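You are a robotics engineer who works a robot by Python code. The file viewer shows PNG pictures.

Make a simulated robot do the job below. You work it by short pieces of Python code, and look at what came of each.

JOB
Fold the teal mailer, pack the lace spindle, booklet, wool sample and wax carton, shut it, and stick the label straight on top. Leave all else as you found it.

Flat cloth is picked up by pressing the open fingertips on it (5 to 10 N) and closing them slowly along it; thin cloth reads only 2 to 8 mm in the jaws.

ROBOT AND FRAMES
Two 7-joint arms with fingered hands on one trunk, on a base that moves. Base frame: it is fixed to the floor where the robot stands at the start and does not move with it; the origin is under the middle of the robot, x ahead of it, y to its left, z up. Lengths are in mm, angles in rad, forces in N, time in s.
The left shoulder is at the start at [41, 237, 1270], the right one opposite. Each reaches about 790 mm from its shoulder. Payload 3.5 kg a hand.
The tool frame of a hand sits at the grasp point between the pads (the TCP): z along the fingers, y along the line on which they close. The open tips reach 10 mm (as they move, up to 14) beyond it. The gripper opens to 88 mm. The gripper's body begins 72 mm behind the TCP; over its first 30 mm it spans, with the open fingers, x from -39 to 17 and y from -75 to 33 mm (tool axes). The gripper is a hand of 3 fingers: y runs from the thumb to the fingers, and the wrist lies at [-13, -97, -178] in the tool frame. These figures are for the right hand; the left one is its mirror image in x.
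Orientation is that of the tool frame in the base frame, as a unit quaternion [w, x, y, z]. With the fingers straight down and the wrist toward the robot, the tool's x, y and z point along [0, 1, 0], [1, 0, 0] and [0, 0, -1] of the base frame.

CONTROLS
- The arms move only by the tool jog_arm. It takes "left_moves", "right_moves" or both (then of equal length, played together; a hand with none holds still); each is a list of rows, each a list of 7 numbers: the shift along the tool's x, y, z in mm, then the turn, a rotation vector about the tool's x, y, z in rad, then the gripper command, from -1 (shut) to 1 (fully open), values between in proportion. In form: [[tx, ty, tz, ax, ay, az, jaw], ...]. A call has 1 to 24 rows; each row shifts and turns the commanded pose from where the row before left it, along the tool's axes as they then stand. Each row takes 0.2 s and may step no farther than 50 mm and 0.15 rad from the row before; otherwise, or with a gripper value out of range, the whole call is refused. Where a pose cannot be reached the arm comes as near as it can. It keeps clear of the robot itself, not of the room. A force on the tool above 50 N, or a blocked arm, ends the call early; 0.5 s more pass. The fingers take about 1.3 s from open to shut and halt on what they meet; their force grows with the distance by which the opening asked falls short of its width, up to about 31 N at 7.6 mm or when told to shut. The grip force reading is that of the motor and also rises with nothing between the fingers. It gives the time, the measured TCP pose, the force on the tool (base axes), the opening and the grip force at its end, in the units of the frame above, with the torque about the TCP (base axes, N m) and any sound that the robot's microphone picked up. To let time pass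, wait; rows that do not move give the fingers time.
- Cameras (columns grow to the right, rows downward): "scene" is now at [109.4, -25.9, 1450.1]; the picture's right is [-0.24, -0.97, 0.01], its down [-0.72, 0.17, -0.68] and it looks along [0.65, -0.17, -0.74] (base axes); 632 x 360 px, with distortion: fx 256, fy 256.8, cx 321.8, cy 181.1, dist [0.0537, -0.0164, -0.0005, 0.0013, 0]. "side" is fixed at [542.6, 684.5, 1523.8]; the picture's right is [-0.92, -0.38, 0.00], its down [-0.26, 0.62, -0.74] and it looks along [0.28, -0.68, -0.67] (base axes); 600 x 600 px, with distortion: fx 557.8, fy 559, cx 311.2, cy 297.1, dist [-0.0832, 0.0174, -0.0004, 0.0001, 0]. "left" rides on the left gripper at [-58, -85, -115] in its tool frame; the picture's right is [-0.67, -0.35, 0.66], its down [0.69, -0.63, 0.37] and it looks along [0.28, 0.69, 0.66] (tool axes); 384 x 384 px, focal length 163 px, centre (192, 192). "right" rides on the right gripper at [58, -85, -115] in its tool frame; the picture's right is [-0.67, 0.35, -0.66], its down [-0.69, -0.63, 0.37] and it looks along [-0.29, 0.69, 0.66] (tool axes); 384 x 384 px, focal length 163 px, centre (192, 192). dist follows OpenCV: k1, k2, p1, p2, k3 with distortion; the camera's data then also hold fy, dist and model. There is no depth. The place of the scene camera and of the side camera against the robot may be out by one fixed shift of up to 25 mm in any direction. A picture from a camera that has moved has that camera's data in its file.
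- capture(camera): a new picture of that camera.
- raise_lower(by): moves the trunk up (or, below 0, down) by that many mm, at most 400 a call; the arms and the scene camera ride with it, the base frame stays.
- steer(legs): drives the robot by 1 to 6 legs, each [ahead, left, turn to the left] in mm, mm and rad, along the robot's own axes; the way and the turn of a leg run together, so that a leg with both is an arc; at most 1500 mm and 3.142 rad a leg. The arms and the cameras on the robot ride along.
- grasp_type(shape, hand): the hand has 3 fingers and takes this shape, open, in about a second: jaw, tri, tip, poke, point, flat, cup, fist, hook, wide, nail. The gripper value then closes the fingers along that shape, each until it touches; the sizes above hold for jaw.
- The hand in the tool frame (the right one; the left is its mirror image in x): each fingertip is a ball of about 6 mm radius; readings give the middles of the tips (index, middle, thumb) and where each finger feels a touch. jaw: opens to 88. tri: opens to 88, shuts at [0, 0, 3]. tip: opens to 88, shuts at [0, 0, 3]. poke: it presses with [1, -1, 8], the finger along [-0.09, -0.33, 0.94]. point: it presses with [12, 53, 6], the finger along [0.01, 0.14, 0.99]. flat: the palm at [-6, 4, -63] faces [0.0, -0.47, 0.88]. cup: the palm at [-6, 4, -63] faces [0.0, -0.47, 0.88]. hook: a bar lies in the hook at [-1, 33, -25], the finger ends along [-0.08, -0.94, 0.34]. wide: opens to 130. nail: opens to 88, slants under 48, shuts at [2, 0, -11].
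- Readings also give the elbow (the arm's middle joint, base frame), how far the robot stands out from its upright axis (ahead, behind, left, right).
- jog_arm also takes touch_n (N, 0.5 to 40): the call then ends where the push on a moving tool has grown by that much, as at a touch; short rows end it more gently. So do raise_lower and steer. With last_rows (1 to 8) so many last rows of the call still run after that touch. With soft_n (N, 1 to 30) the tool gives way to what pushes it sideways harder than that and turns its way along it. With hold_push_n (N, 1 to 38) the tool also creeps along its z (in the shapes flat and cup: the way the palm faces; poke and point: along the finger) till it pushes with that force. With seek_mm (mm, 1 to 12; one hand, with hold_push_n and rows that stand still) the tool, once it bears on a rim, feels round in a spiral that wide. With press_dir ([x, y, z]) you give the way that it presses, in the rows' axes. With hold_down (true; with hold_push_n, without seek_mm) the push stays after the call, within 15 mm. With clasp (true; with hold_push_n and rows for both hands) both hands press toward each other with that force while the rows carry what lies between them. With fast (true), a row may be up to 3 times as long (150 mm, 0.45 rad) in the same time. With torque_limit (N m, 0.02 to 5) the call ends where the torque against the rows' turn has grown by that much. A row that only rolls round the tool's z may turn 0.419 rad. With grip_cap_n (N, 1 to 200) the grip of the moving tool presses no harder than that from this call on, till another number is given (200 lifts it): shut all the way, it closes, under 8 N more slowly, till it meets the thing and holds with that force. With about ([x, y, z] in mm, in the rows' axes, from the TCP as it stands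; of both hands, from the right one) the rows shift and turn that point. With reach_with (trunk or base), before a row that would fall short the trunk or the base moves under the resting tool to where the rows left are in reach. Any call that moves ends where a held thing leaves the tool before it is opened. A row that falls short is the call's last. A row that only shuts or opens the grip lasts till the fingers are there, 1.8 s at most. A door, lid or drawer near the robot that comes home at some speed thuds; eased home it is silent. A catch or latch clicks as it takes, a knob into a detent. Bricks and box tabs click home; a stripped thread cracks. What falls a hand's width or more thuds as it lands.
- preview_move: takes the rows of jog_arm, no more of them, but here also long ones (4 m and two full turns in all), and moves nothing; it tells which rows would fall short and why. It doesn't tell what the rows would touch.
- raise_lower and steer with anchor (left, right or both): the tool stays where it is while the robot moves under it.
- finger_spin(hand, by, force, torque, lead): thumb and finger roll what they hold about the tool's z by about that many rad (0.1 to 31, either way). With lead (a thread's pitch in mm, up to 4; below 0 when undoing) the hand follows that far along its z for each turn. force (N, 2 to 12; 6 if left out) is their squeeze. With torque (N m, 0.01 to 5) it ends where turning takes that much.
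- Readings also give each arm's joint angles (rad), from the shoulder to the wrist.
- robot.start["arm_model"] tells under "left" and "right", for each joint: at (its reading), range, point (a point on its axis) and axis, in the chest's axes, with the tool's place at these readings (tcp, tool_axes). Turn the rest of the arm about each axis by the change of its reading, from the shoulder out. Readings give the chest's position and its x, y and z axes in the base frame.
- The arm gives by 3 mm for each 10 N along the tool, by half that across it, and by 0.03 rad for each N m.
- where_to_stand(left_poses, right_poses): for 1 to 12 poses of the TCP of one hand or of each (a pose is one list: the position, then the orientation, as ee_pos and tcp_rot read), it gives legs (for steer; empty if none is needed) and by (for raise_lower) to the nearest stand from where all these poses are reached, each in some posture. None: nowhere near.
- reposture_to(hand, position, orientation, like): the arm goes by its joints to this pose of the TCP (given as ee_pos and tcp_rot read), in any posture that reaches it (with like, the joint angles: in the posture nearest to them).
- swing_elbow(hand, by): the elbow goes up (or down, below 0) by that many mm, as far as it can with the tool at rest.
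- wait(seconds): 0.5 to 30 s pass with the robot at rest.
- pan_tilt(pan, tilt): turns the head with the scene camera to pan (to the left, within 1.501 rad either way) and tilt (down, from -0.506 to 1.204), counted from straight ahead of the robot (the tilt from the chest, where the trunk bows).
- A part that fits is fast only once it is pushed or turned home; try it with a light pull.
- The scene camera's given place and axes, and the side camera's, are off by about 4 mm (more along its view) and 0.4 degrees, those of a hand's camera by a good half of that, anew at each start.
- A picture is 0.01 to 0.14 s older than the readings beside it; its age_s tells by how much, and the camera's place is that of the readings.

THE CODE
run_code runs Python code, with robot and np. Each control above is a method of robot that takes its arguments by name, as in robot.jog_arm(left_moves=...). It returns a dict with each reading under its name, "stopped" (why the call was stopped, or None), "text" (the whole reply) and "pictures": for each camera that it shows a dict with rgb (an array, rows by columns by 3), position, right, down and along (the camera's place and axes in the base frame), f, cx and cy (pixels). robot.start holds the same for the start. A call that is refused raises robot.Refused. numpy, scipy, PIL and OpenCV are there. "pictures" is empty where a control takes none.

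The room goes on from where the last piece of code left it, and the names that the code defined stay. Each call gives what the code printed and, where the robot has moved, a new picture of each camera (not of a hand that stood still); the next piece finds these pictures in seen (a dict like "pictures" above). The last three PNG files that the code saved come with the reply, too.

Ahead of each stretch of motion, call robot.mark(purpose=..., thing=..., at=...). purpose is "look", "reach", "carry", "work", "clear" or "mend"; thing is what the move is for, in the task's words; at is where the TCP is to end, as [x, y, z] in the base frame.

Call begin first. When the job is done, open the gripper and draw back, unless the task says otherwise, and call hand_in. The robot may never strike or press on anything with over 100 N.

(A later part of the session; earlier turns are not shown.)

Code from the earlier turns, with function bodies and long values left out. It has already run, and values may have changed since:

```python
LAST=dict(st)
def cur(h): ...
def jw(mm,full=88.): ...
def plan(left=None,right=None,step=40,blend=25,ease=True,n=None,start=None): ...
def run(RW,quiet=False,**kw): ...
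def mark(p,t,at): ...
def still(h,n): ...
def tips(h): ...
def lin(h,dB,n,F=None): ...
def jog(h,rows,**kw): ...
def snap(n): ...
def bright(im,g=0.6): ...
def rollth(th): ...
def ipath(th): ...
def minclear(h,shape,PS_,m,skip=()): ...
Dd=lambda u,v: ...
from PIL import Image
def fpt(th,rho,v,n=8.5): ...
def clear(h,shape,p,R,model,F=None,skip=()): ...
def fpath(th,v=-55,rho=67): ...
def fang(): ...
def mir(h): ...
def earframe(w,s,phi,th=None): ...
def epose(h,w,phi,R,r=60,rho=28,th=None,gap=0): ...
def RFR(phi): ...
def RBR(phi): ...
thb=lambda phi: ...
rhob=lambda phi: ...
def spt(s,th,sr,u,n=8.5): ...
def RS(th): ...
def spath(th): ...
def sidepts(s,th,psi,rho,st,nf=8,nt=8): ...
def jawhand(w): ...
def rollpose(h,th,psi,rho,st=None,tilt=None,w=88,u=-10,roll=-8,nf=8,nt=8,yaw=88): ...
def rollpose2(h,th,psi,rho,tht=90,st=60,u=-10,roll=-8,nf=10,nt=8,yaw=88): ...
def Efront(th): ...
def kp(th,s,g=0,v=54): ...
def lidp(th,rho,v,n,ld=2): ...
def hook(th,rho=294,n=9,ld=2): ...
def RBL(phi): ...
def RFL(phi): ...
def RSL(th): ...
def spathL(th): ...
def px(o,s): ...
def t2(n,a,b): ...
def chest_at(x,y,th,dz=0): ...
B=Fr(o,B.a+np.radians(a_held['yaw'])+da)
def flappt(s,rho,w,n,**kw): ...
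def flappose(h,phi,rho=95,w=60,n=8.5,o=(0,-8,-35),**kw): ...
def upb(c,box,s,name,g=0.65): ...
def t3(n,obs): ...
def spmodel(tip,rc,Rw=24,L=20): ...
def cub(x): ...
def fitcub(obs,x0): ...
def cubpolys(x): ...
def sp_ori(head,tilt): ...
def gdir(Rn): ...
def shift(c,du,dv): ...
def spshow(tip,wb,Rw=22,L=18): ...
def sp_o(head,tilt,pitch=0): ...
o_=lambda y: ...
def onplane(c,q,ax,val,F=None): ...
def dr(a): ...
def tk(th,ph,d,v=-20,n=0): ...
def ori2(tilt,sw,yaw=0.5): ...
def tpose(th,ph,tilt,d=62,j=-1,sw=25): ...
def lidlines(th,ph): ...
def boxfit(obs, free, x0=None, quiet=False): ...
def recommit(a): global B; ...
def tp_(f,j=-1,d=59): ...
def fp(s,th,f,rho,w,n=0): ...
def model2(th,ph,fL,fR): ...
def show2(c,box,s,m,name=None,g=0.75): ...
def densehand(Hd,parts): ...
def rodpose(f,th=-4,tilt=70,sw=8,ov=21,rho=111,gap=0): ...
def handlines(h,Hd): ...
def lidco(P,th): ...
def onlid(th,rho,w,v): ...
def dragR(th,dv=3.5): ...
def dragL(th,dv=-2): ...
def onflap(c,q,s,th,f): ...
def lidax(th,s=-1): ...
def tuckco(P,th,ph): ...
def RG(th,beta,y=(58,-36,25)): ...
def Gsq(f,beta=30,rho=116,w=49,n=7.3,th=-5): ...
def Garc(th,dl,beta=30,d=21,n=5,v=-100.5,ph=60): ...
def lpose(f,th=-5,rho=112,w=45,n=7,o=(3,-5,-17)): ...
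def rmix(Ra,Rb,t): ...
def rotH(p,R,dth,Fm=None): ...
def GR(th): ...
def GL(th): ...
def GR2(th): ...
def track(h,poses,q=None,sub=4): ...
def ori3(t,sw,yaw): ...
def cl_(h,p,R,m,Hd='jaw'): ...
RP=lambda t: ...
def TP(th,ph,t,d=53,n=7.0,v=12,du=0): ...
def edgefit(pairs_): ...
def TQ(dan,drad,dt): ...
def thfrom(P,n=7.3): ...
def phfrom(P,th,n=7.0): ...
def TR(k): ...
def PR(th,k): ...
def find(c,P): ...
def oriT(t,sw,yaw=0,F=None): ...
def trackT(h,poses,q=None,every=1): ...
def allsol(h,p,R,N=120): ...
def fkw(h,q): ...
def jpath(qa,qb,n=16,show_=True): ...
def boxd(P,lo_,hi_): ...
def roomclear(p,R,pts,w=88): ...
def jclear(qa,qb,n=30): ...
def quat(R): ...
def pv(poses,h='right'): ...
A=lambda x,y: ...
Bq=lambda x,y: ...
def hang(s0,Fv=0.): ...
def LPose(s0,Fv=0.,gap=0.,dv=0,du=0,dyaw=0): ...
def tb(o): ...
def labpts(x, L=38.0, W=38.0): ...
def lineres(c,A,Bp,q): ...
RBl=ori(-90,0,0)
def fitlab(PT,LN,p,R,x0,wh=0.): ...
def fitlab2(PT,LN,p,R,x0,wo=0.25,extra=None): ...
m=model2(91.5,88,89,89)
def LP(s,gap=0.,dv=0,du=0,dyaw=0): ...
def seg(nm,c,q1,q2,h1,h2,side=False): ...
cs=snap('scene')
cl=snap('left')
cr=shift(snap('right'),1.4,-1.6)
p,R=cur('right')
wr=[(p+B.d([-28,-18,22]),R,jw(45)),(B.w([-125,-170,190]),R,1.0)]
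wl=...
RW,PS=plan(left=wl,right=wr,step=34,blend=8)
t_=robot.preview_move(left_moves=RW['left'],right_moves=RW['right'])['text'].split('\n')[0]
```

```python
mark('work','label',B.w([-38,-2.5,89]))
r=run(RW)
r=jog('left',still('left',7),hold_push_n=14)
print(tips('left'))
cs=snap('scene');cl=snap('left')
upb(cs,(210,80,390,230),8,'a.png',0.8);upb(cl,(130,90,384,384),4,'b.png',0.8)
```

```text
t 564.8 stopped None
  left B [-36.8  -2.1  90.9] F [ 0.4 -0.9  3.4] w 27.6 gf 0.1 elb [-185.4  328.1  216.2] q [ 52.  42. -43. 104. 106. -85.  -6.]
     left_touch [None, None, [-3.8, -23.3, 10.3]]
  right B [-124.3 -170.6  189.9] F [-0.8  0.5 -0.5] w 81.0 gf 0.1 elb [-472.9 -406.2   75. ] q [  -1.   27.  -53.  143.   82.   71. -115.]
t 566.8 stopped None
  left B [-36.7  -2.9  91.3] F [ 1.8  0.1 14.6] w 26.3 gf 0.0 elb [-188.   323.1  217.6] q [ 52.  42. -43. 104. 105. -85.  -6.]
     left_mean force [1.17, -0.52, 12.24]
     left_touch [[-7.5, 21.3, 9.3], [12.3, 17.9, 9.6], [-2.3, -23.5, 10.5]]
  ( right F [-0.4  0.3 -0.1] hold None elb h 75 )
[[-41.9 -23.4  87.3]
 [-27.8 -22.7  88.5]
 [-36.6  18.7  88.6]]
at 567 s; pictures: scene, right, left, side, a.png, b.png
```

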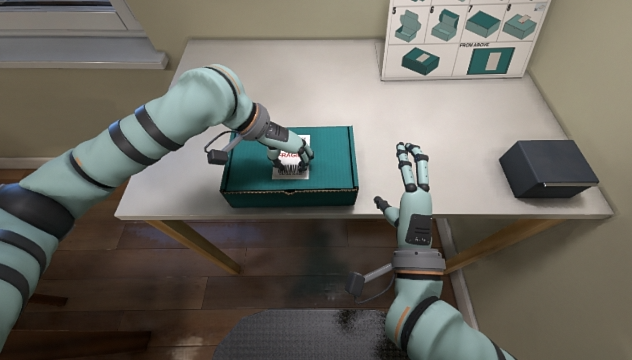

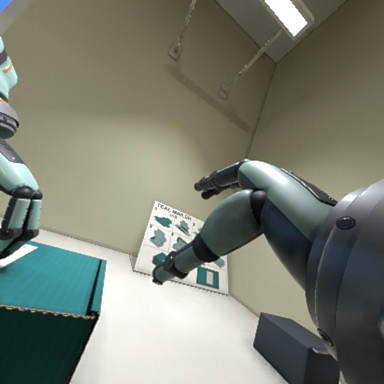

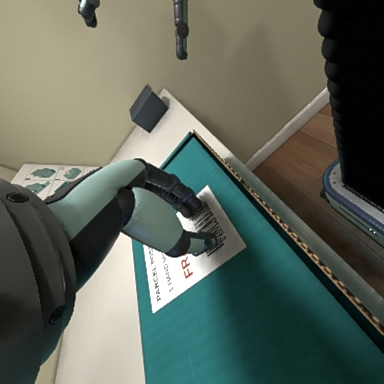

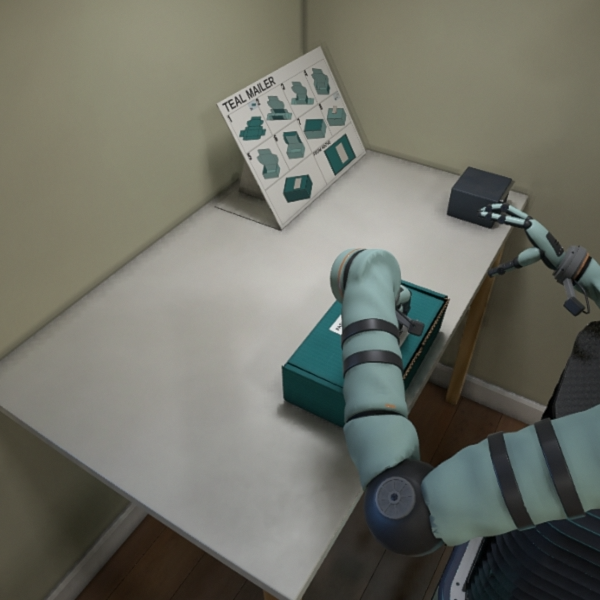

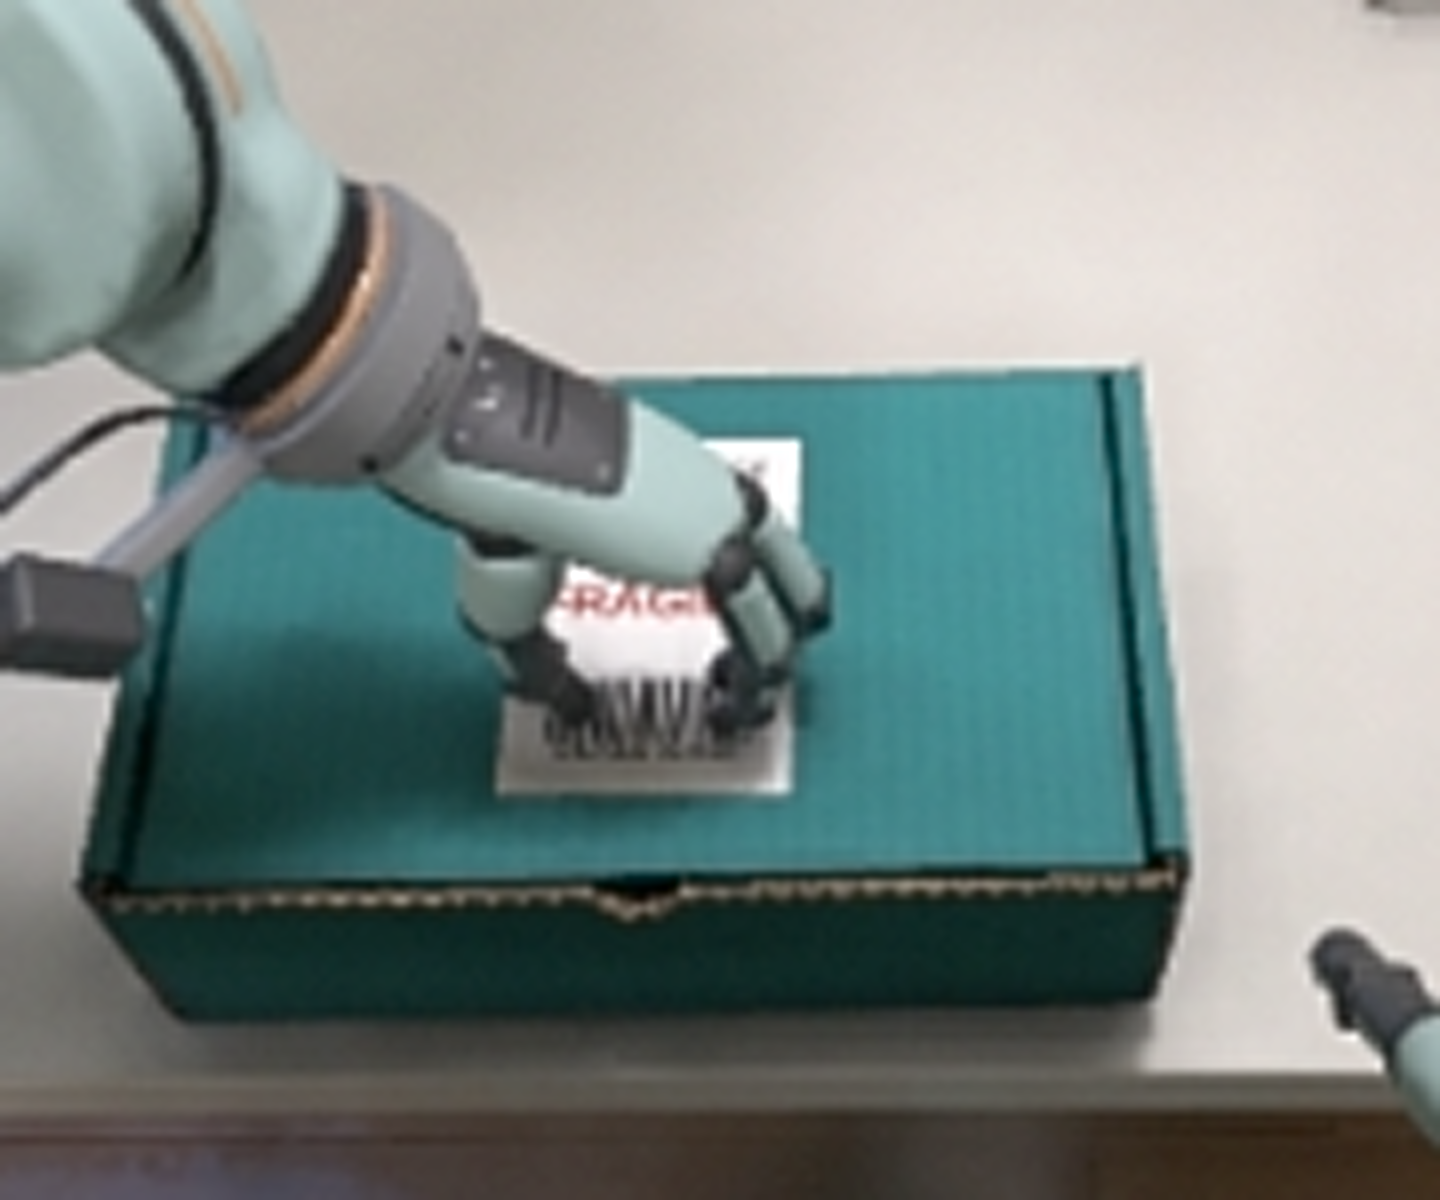

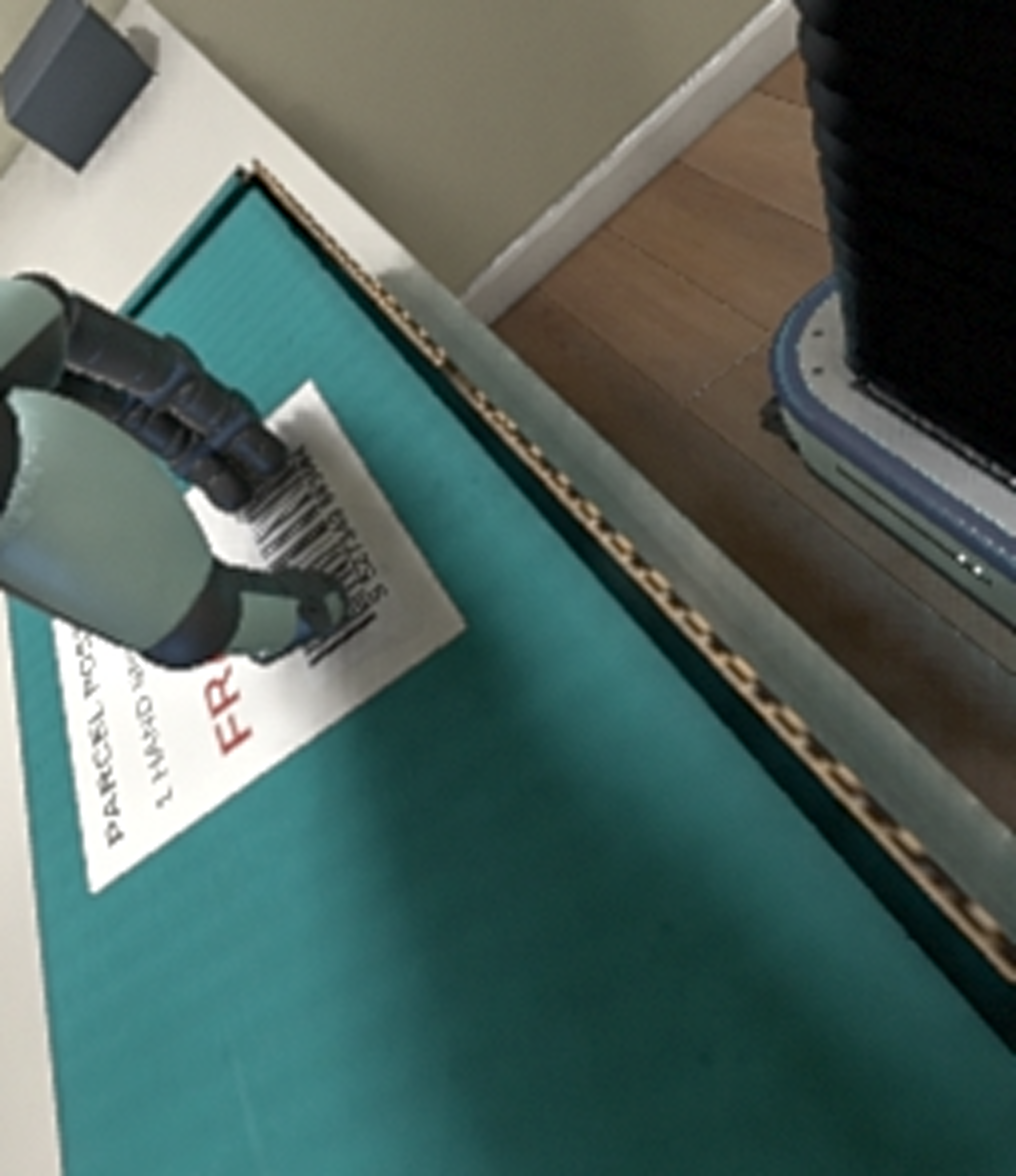

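```python
wl=[(B.w([-35,-2.5,103]),RBl,jw(30)),(B.w([2,-2.5,110]),RBl,jw(36)),(B.w([38,-2.5,105]),RBl,jw(42)),(B.w([39,-2.5,98.5]),RBl,jw(42))]
RW,PS=plan(left=wl,step=20,blend=8);print([B.l(q[0]) for q in PS['left']])
t_=robot.preview_move(left_moves=RW['left'])['text'].split('\n')[0];print(t_);assert t_.startswith('every')
mark('work','label',B.w([39,-2.5,93]))
r=run(RW)
r=jog('left',still('left',7),hold_push_n=15)
print(tips('left'))
cs=snap('scene');cl=snap('left');cr=shift(snap('right'),1.4,-1.6)
upb(cs,(210,80,390,230),8,'a.png',0.8);upb(cl,(160,90,384,314),5,'b.png',0.8)
```

```text
[array([-35. ,  -2.6,  98.9]), array([-22.3,  -2.5, 105.4]), array([ -6.1,  -2.5, 108.5]), array([ 10.2,  -2.5, 108.9]), array([ 26.5,  -2.5, 106.6]), array([ 36.8,  -2.5, 102.8]), array([39. , -2.5, 98.5])]
every row is in reach
t 568.7 stopped None
  left B [38.9 -2.5 91.7] F [-0.5  0.2  3.1] w 41.6 gf 0.2 elb [-157.6  287.   236.1] q [ 60.  36. -42.  83. 111. -88. -17.]
     left_touch [None, [11.9, 26.6, 9.0], None]
  ( right F [0.5 0.5 0.3] hold None elb h 78 )
t 570.6 stopped None
  left B [38.9 -3.5 92.4] F [-0.   0.3 15.9] w 40.7 gf 0.0 elb [-159.1  288.6  231.5] q [ 60.  36. -42.  83. 111. -87. -18.]
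     left_mean force [-0.3, 0.09, 14.04]
     left_touch [[-8.1, 28.2, 10.1], [11.5, 24.8, 10.0], [-3.2, -30.6, 9.4]]
  ( right F [-0.3  0.2  1. ] hold None elb h 77 )
[[ 34.5 -30.7  88.5]
 [ 48.  -30.   89.3]
 [ 39.   23.3  89.4]]
at 571 s; pictures: scene, left, side, a.png, b.png
```

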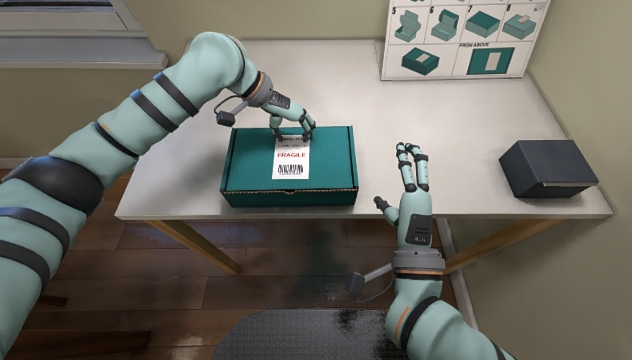

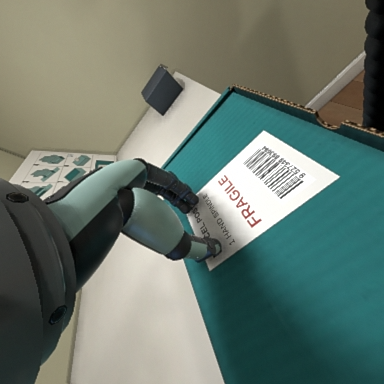

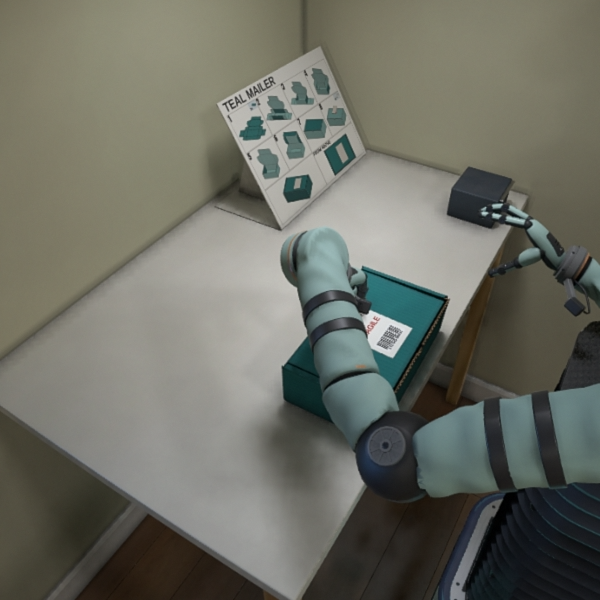

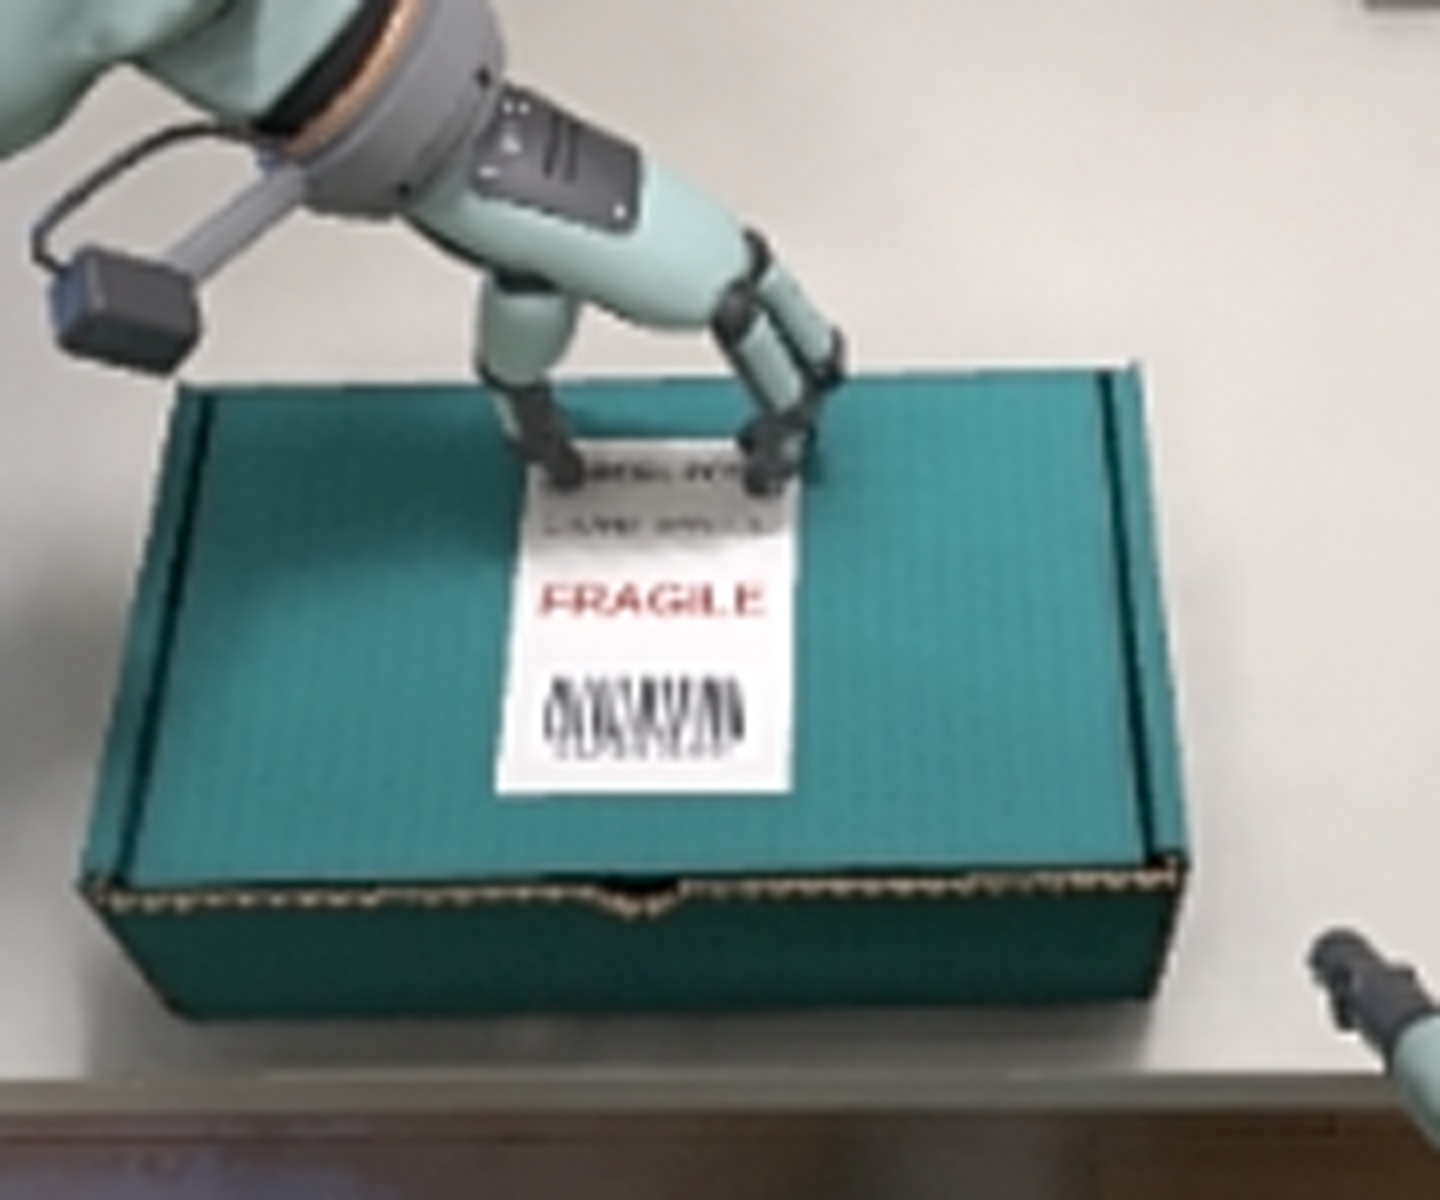

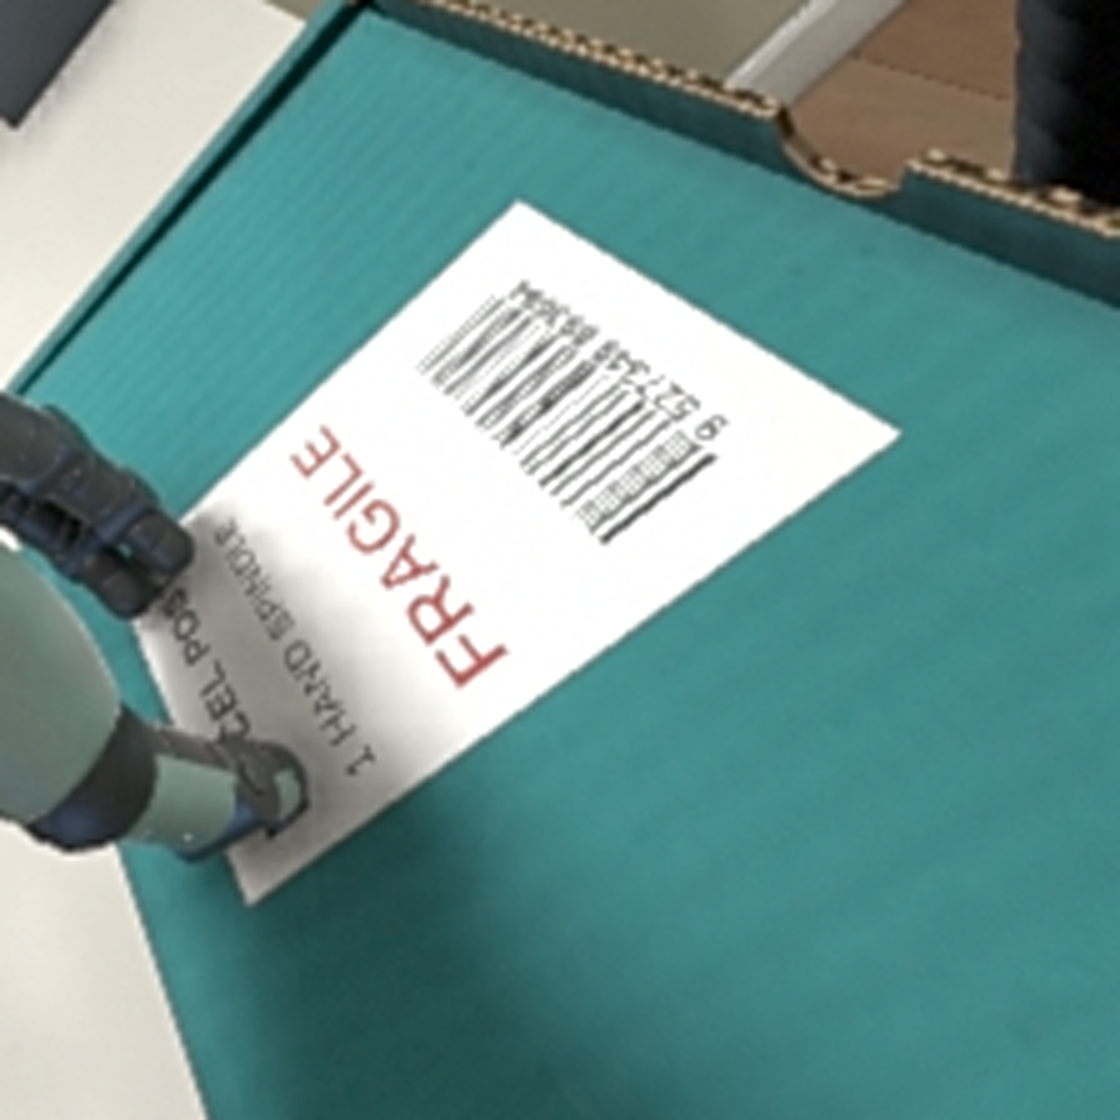

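```python
pl,Rl=cur('left')
wl=[(pl+B.d([0,2,35]),RBl,jw(46)),(B.w([10,90,190]),RBl,jw(75)),(B.w([-40,235,230]),RBl,1.0)]
RW,PS=plan(left=wl,step=34,blend=25);print([B.l(q[0]) for q in PS['left']])
t_=robot.preview_move(left_moves=RW['left'])['text'].split('\n')[0];print(t_);assert t_.startswith('every')
mark('clear','teal mailer',wl[-1][0])
r=run(RW)
cs=snap('scene');cd=snap('side');cl=snap('left');cr=shift(snap('right'),1.4,-1.6)
upb(cs,(210,100,390,230),8,'a.png',0.8);upb(cd,(260,240,470,450),6,'b.png',0.7);upb(cr,(0,200,184,384),6,'c.png',0.6)
```

```text
[array([ 38.8,  -2.4, 108.2]), array([ 35.3,  10. , 133.9]), array([ 27.5,  34.6, 152.1]), array([ 19.4,  60.2, 169.6]), array([ 11.1,  86.3, 186. ]), array([  1.5, 114.6, 196.8]), array([ -8.6, 144. , 204.9]), array([-18.7, 173.3, 213. ]), array([-28.9, 202.7, 221.1]), array([-36.5, 224.7, 227.2]), array([-40., 235., 230.])]
every row is in reach
t 573.3 stopped None
  left B [-35.1 237.1 225.6] F [ 0.2  0.  -0.4] w 86.0 gf 0.1 elb [-278.7  452.1  336.9] q [  47.   79.  -24.  101.  150. -101.  -25.]
  ( right F [1.  0.  0.4] hold None elb h 77 )
at 573 s; pictures: scene, left, side, a.png, b.png, c.png
```

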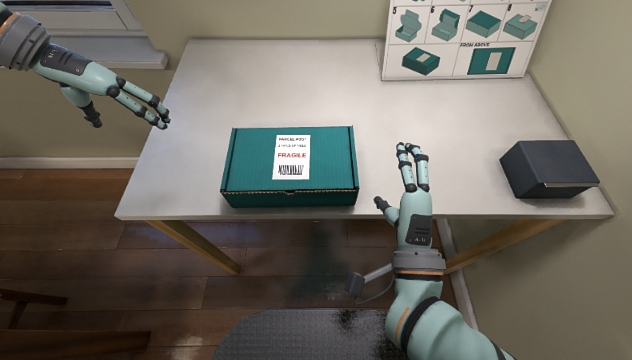

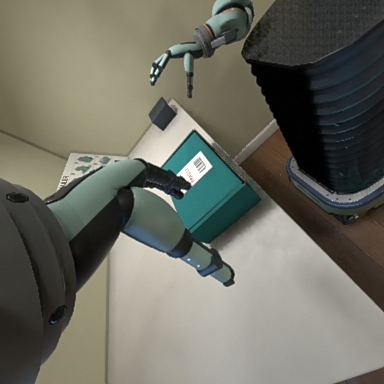

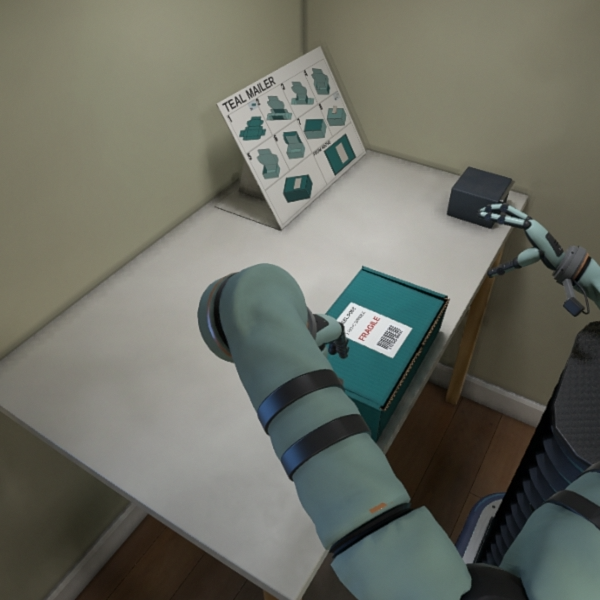

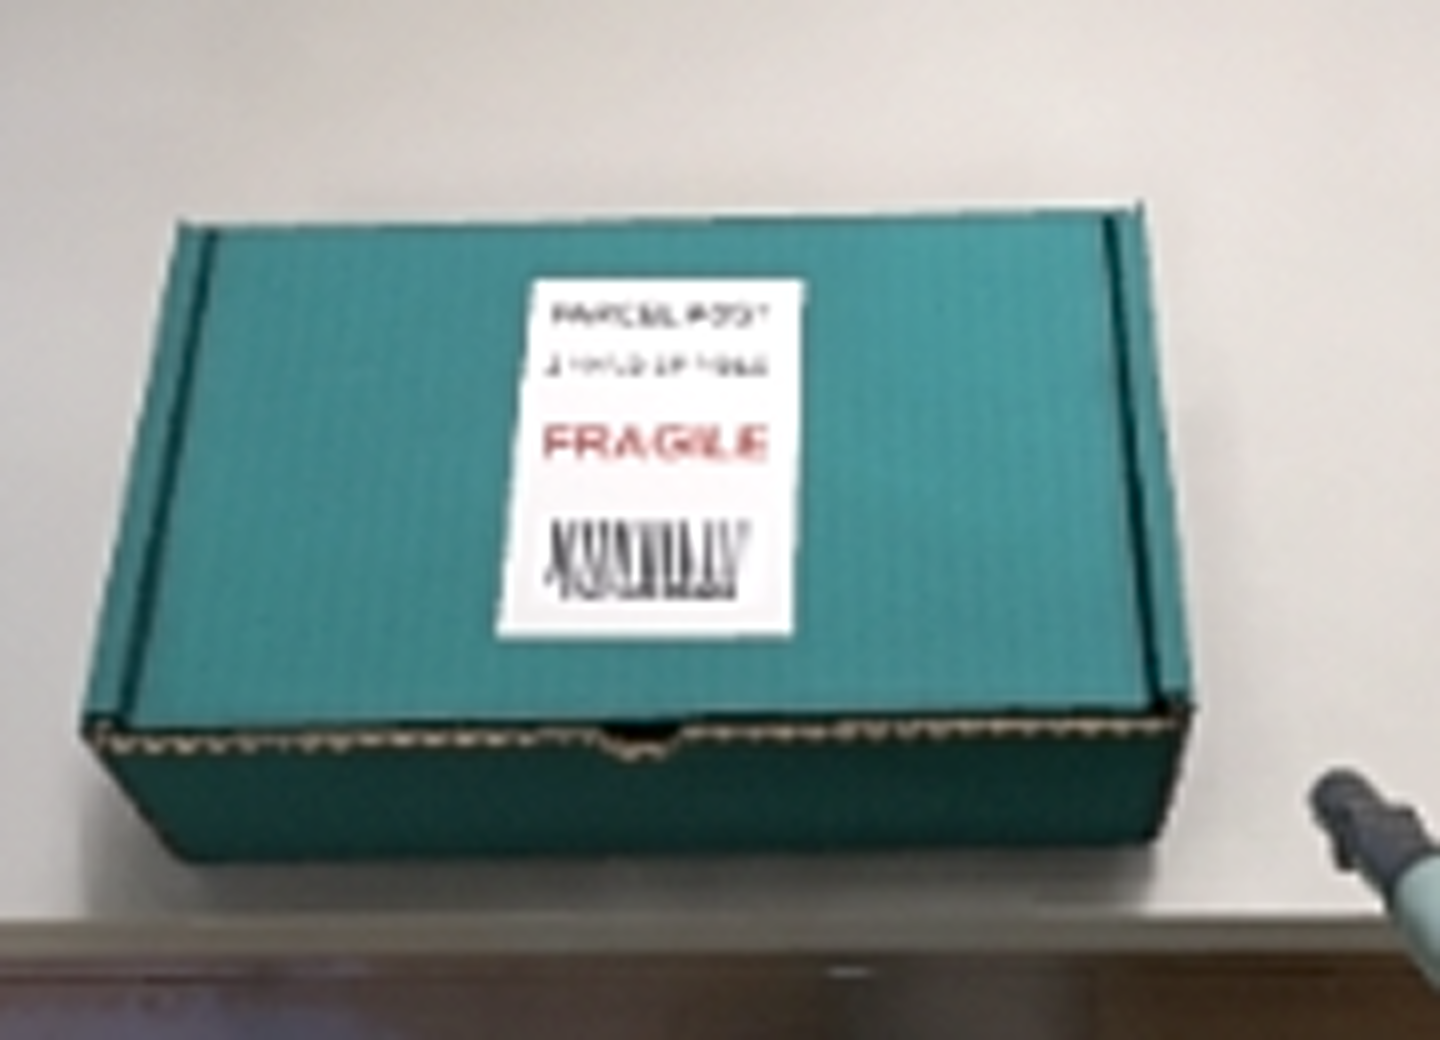

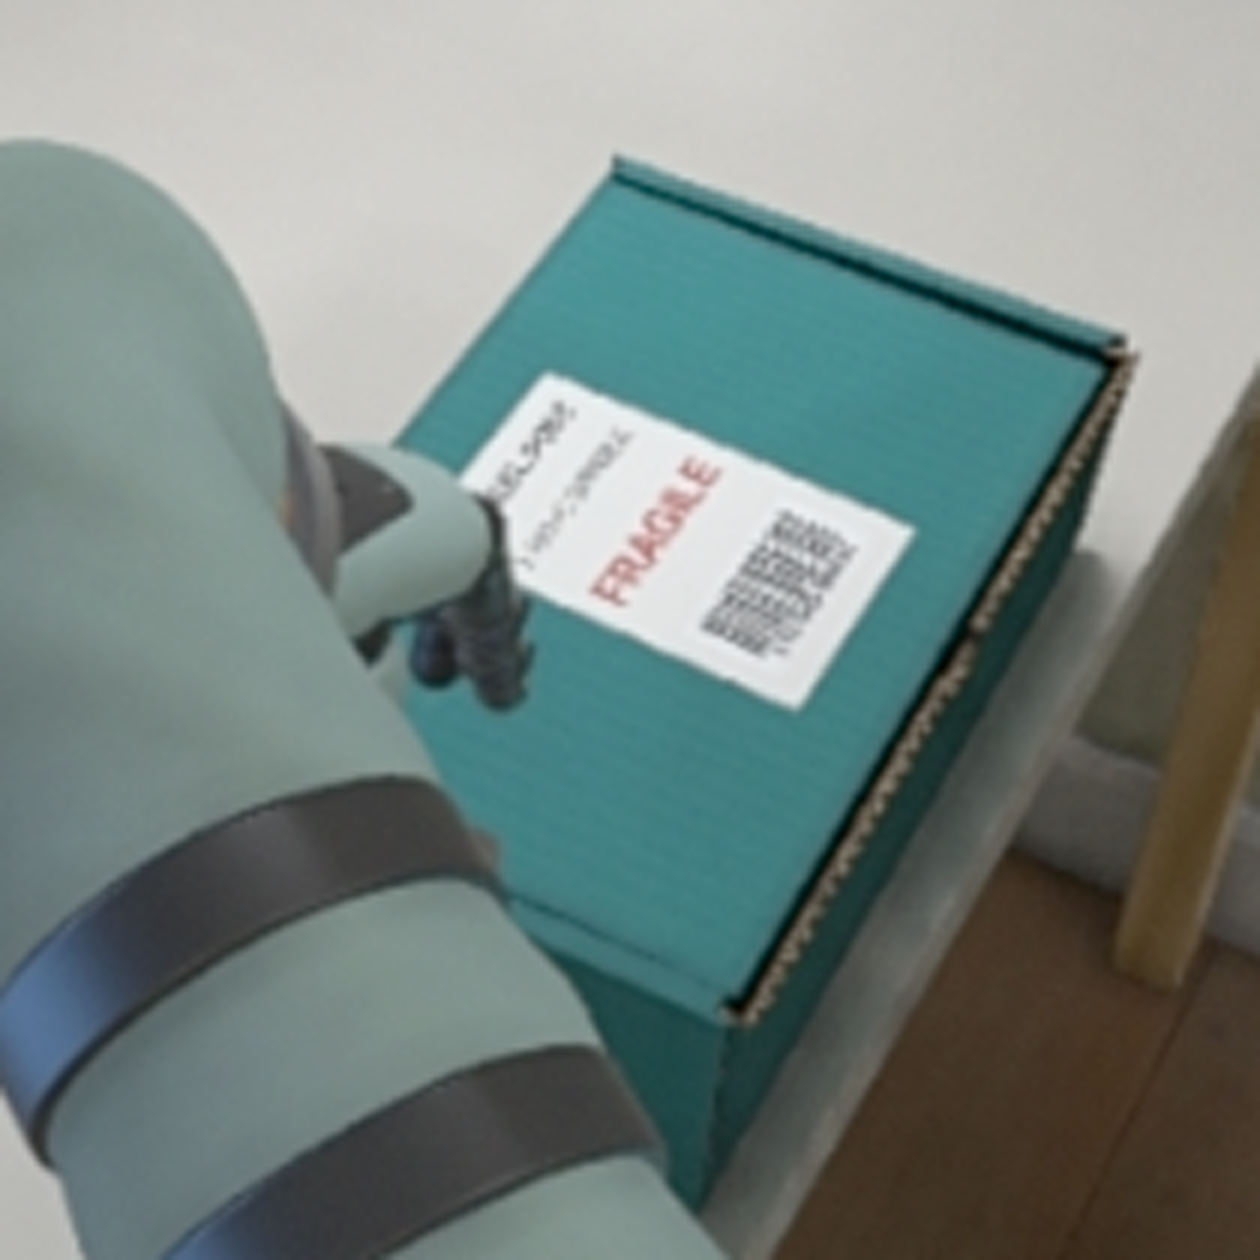

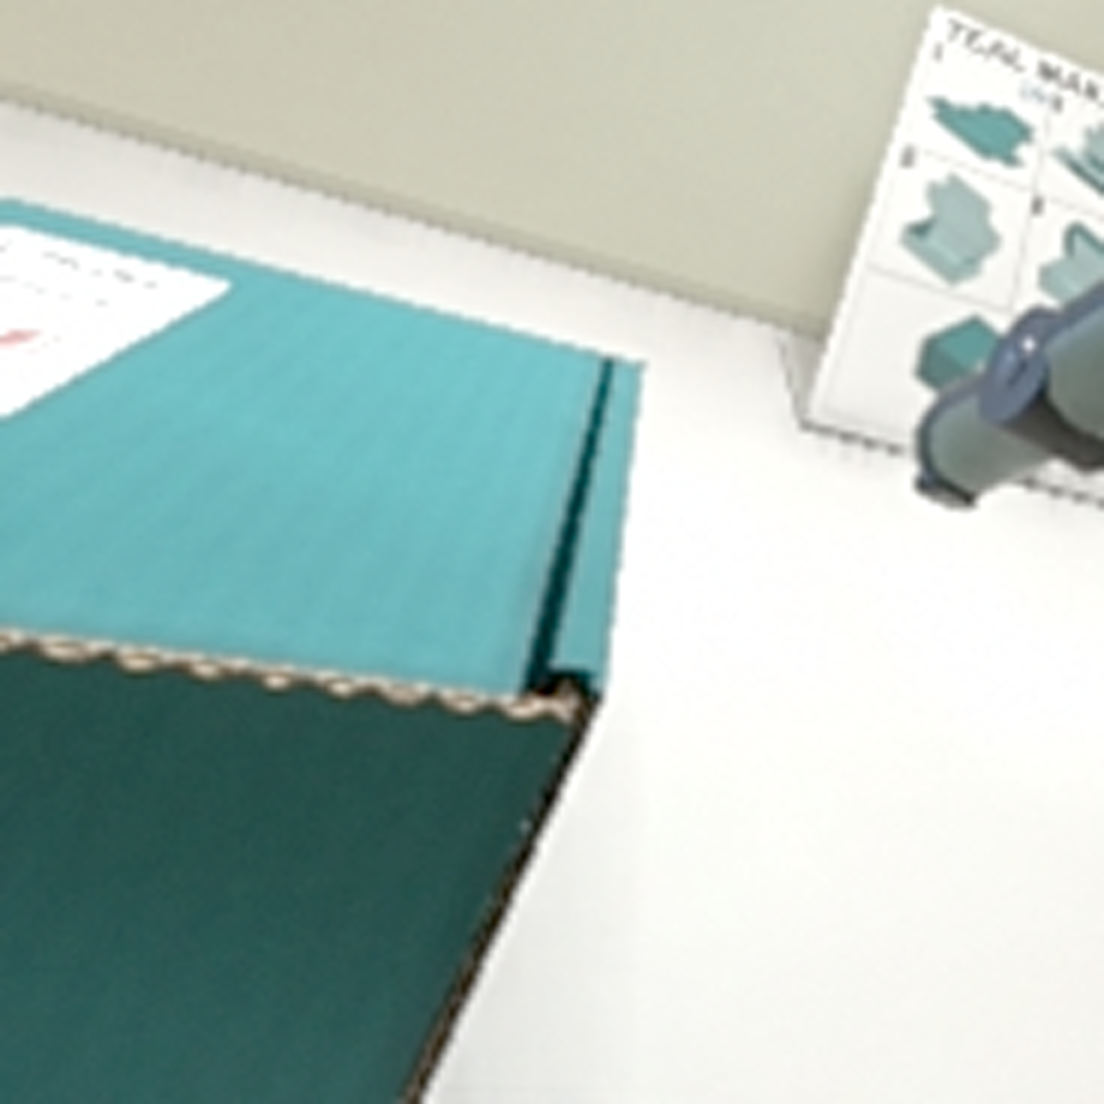

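```python
a4=px((210,100),8)
seg('label far',cs,a4(531,280),a4(805,278),84,84);seg('label near',cs,a4(496,637),a4(795,635),80,80)
seg('label left',cs,a4(531,280),a4(496,637),84,80,True);seg('label right',cs,a4(805,278),a4(795,635),84,80,True)
seg('lid back',cs,a4(217,229),a4(1105,211),84.5,84.5)
seg('lid left',cs,a4(217,231),a4(130,725),84.5,79,True);seg('lid right',cs,a4(1104,213),a4(1152,702),84.5,79,True)
s0=robot.start['pictures']['side']['rgb']
Image.fromarray(np.hstack([s0,cd['rgb']])).save('a.png')
upb(cs,(370,0,560,90),7,'b.png',0.9)
print(LAST['left_grip_width'],LAST['right_grip_width'],LAST['left_contact_force'],LAST['right_contact_force'])
```

```text
label far [58.7 37.3 84. ] [ 57.4 -40.4  84. ] len 77.8 yaw -0.9
label near [-56.1  40.2  80. ] [-57.6 -36.9  80. ] len 77.2 yaw -1.1
label left [58.7 37.3 84. ] [-56.1  40.2  80. ] len 114.8 yaw -1.4
label right [ 57.4 -40.4  84. ] [-57.6 -36.9  80. ] len 115.2 yaw -1.8
lid back [ 78.9 128.   84.5] [  79.4 -127.6   84.5] len 255.6 yaw 0.1
lid left [ 78.2 127.9  84.5] [-78.6 130.2  79. ] len 156.9 yaw -0.8
lid right [  78.6 -127.3   84.5] [ -79.3 -127.6   79. ] len 158.0 yaw 0.1
86.0 83.0 [0.2, 0.0, -0.4] [1.0, -0.1, 0.4]
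at 573 s; pictures: a.png, b.png
```

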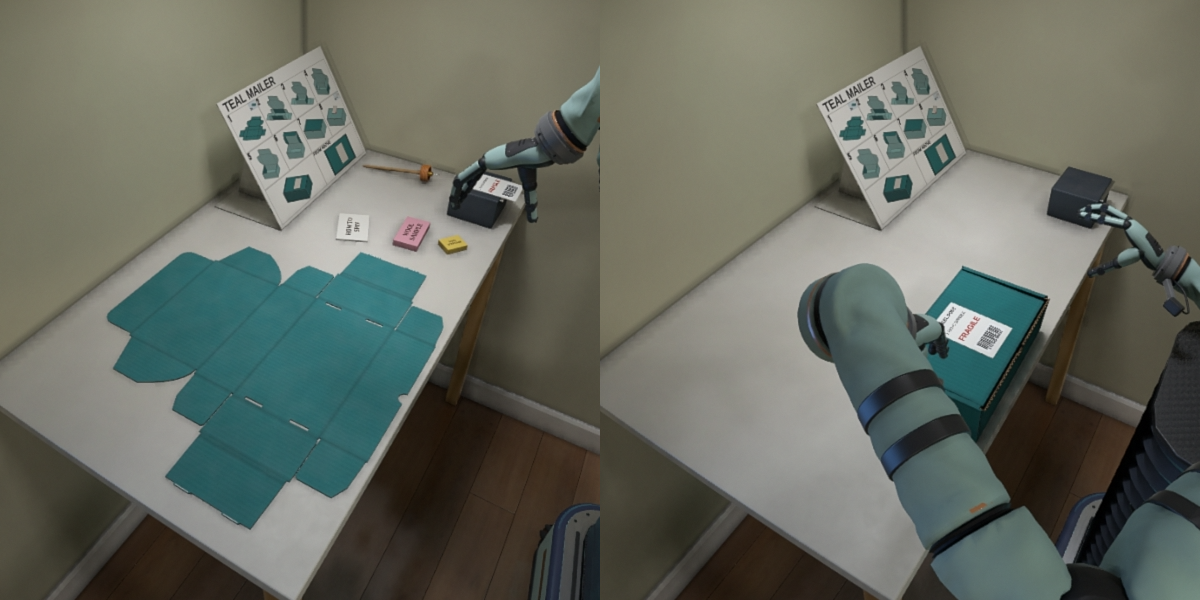

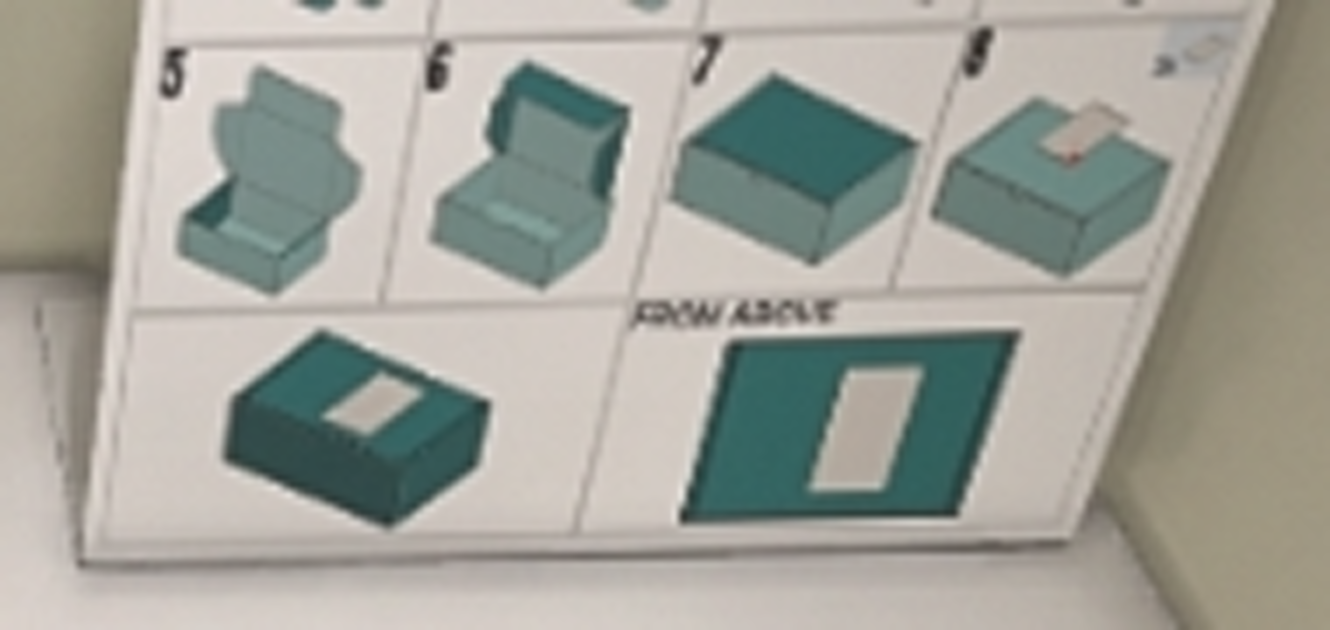

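Request:
hand_in()

```text
Handed in.
```

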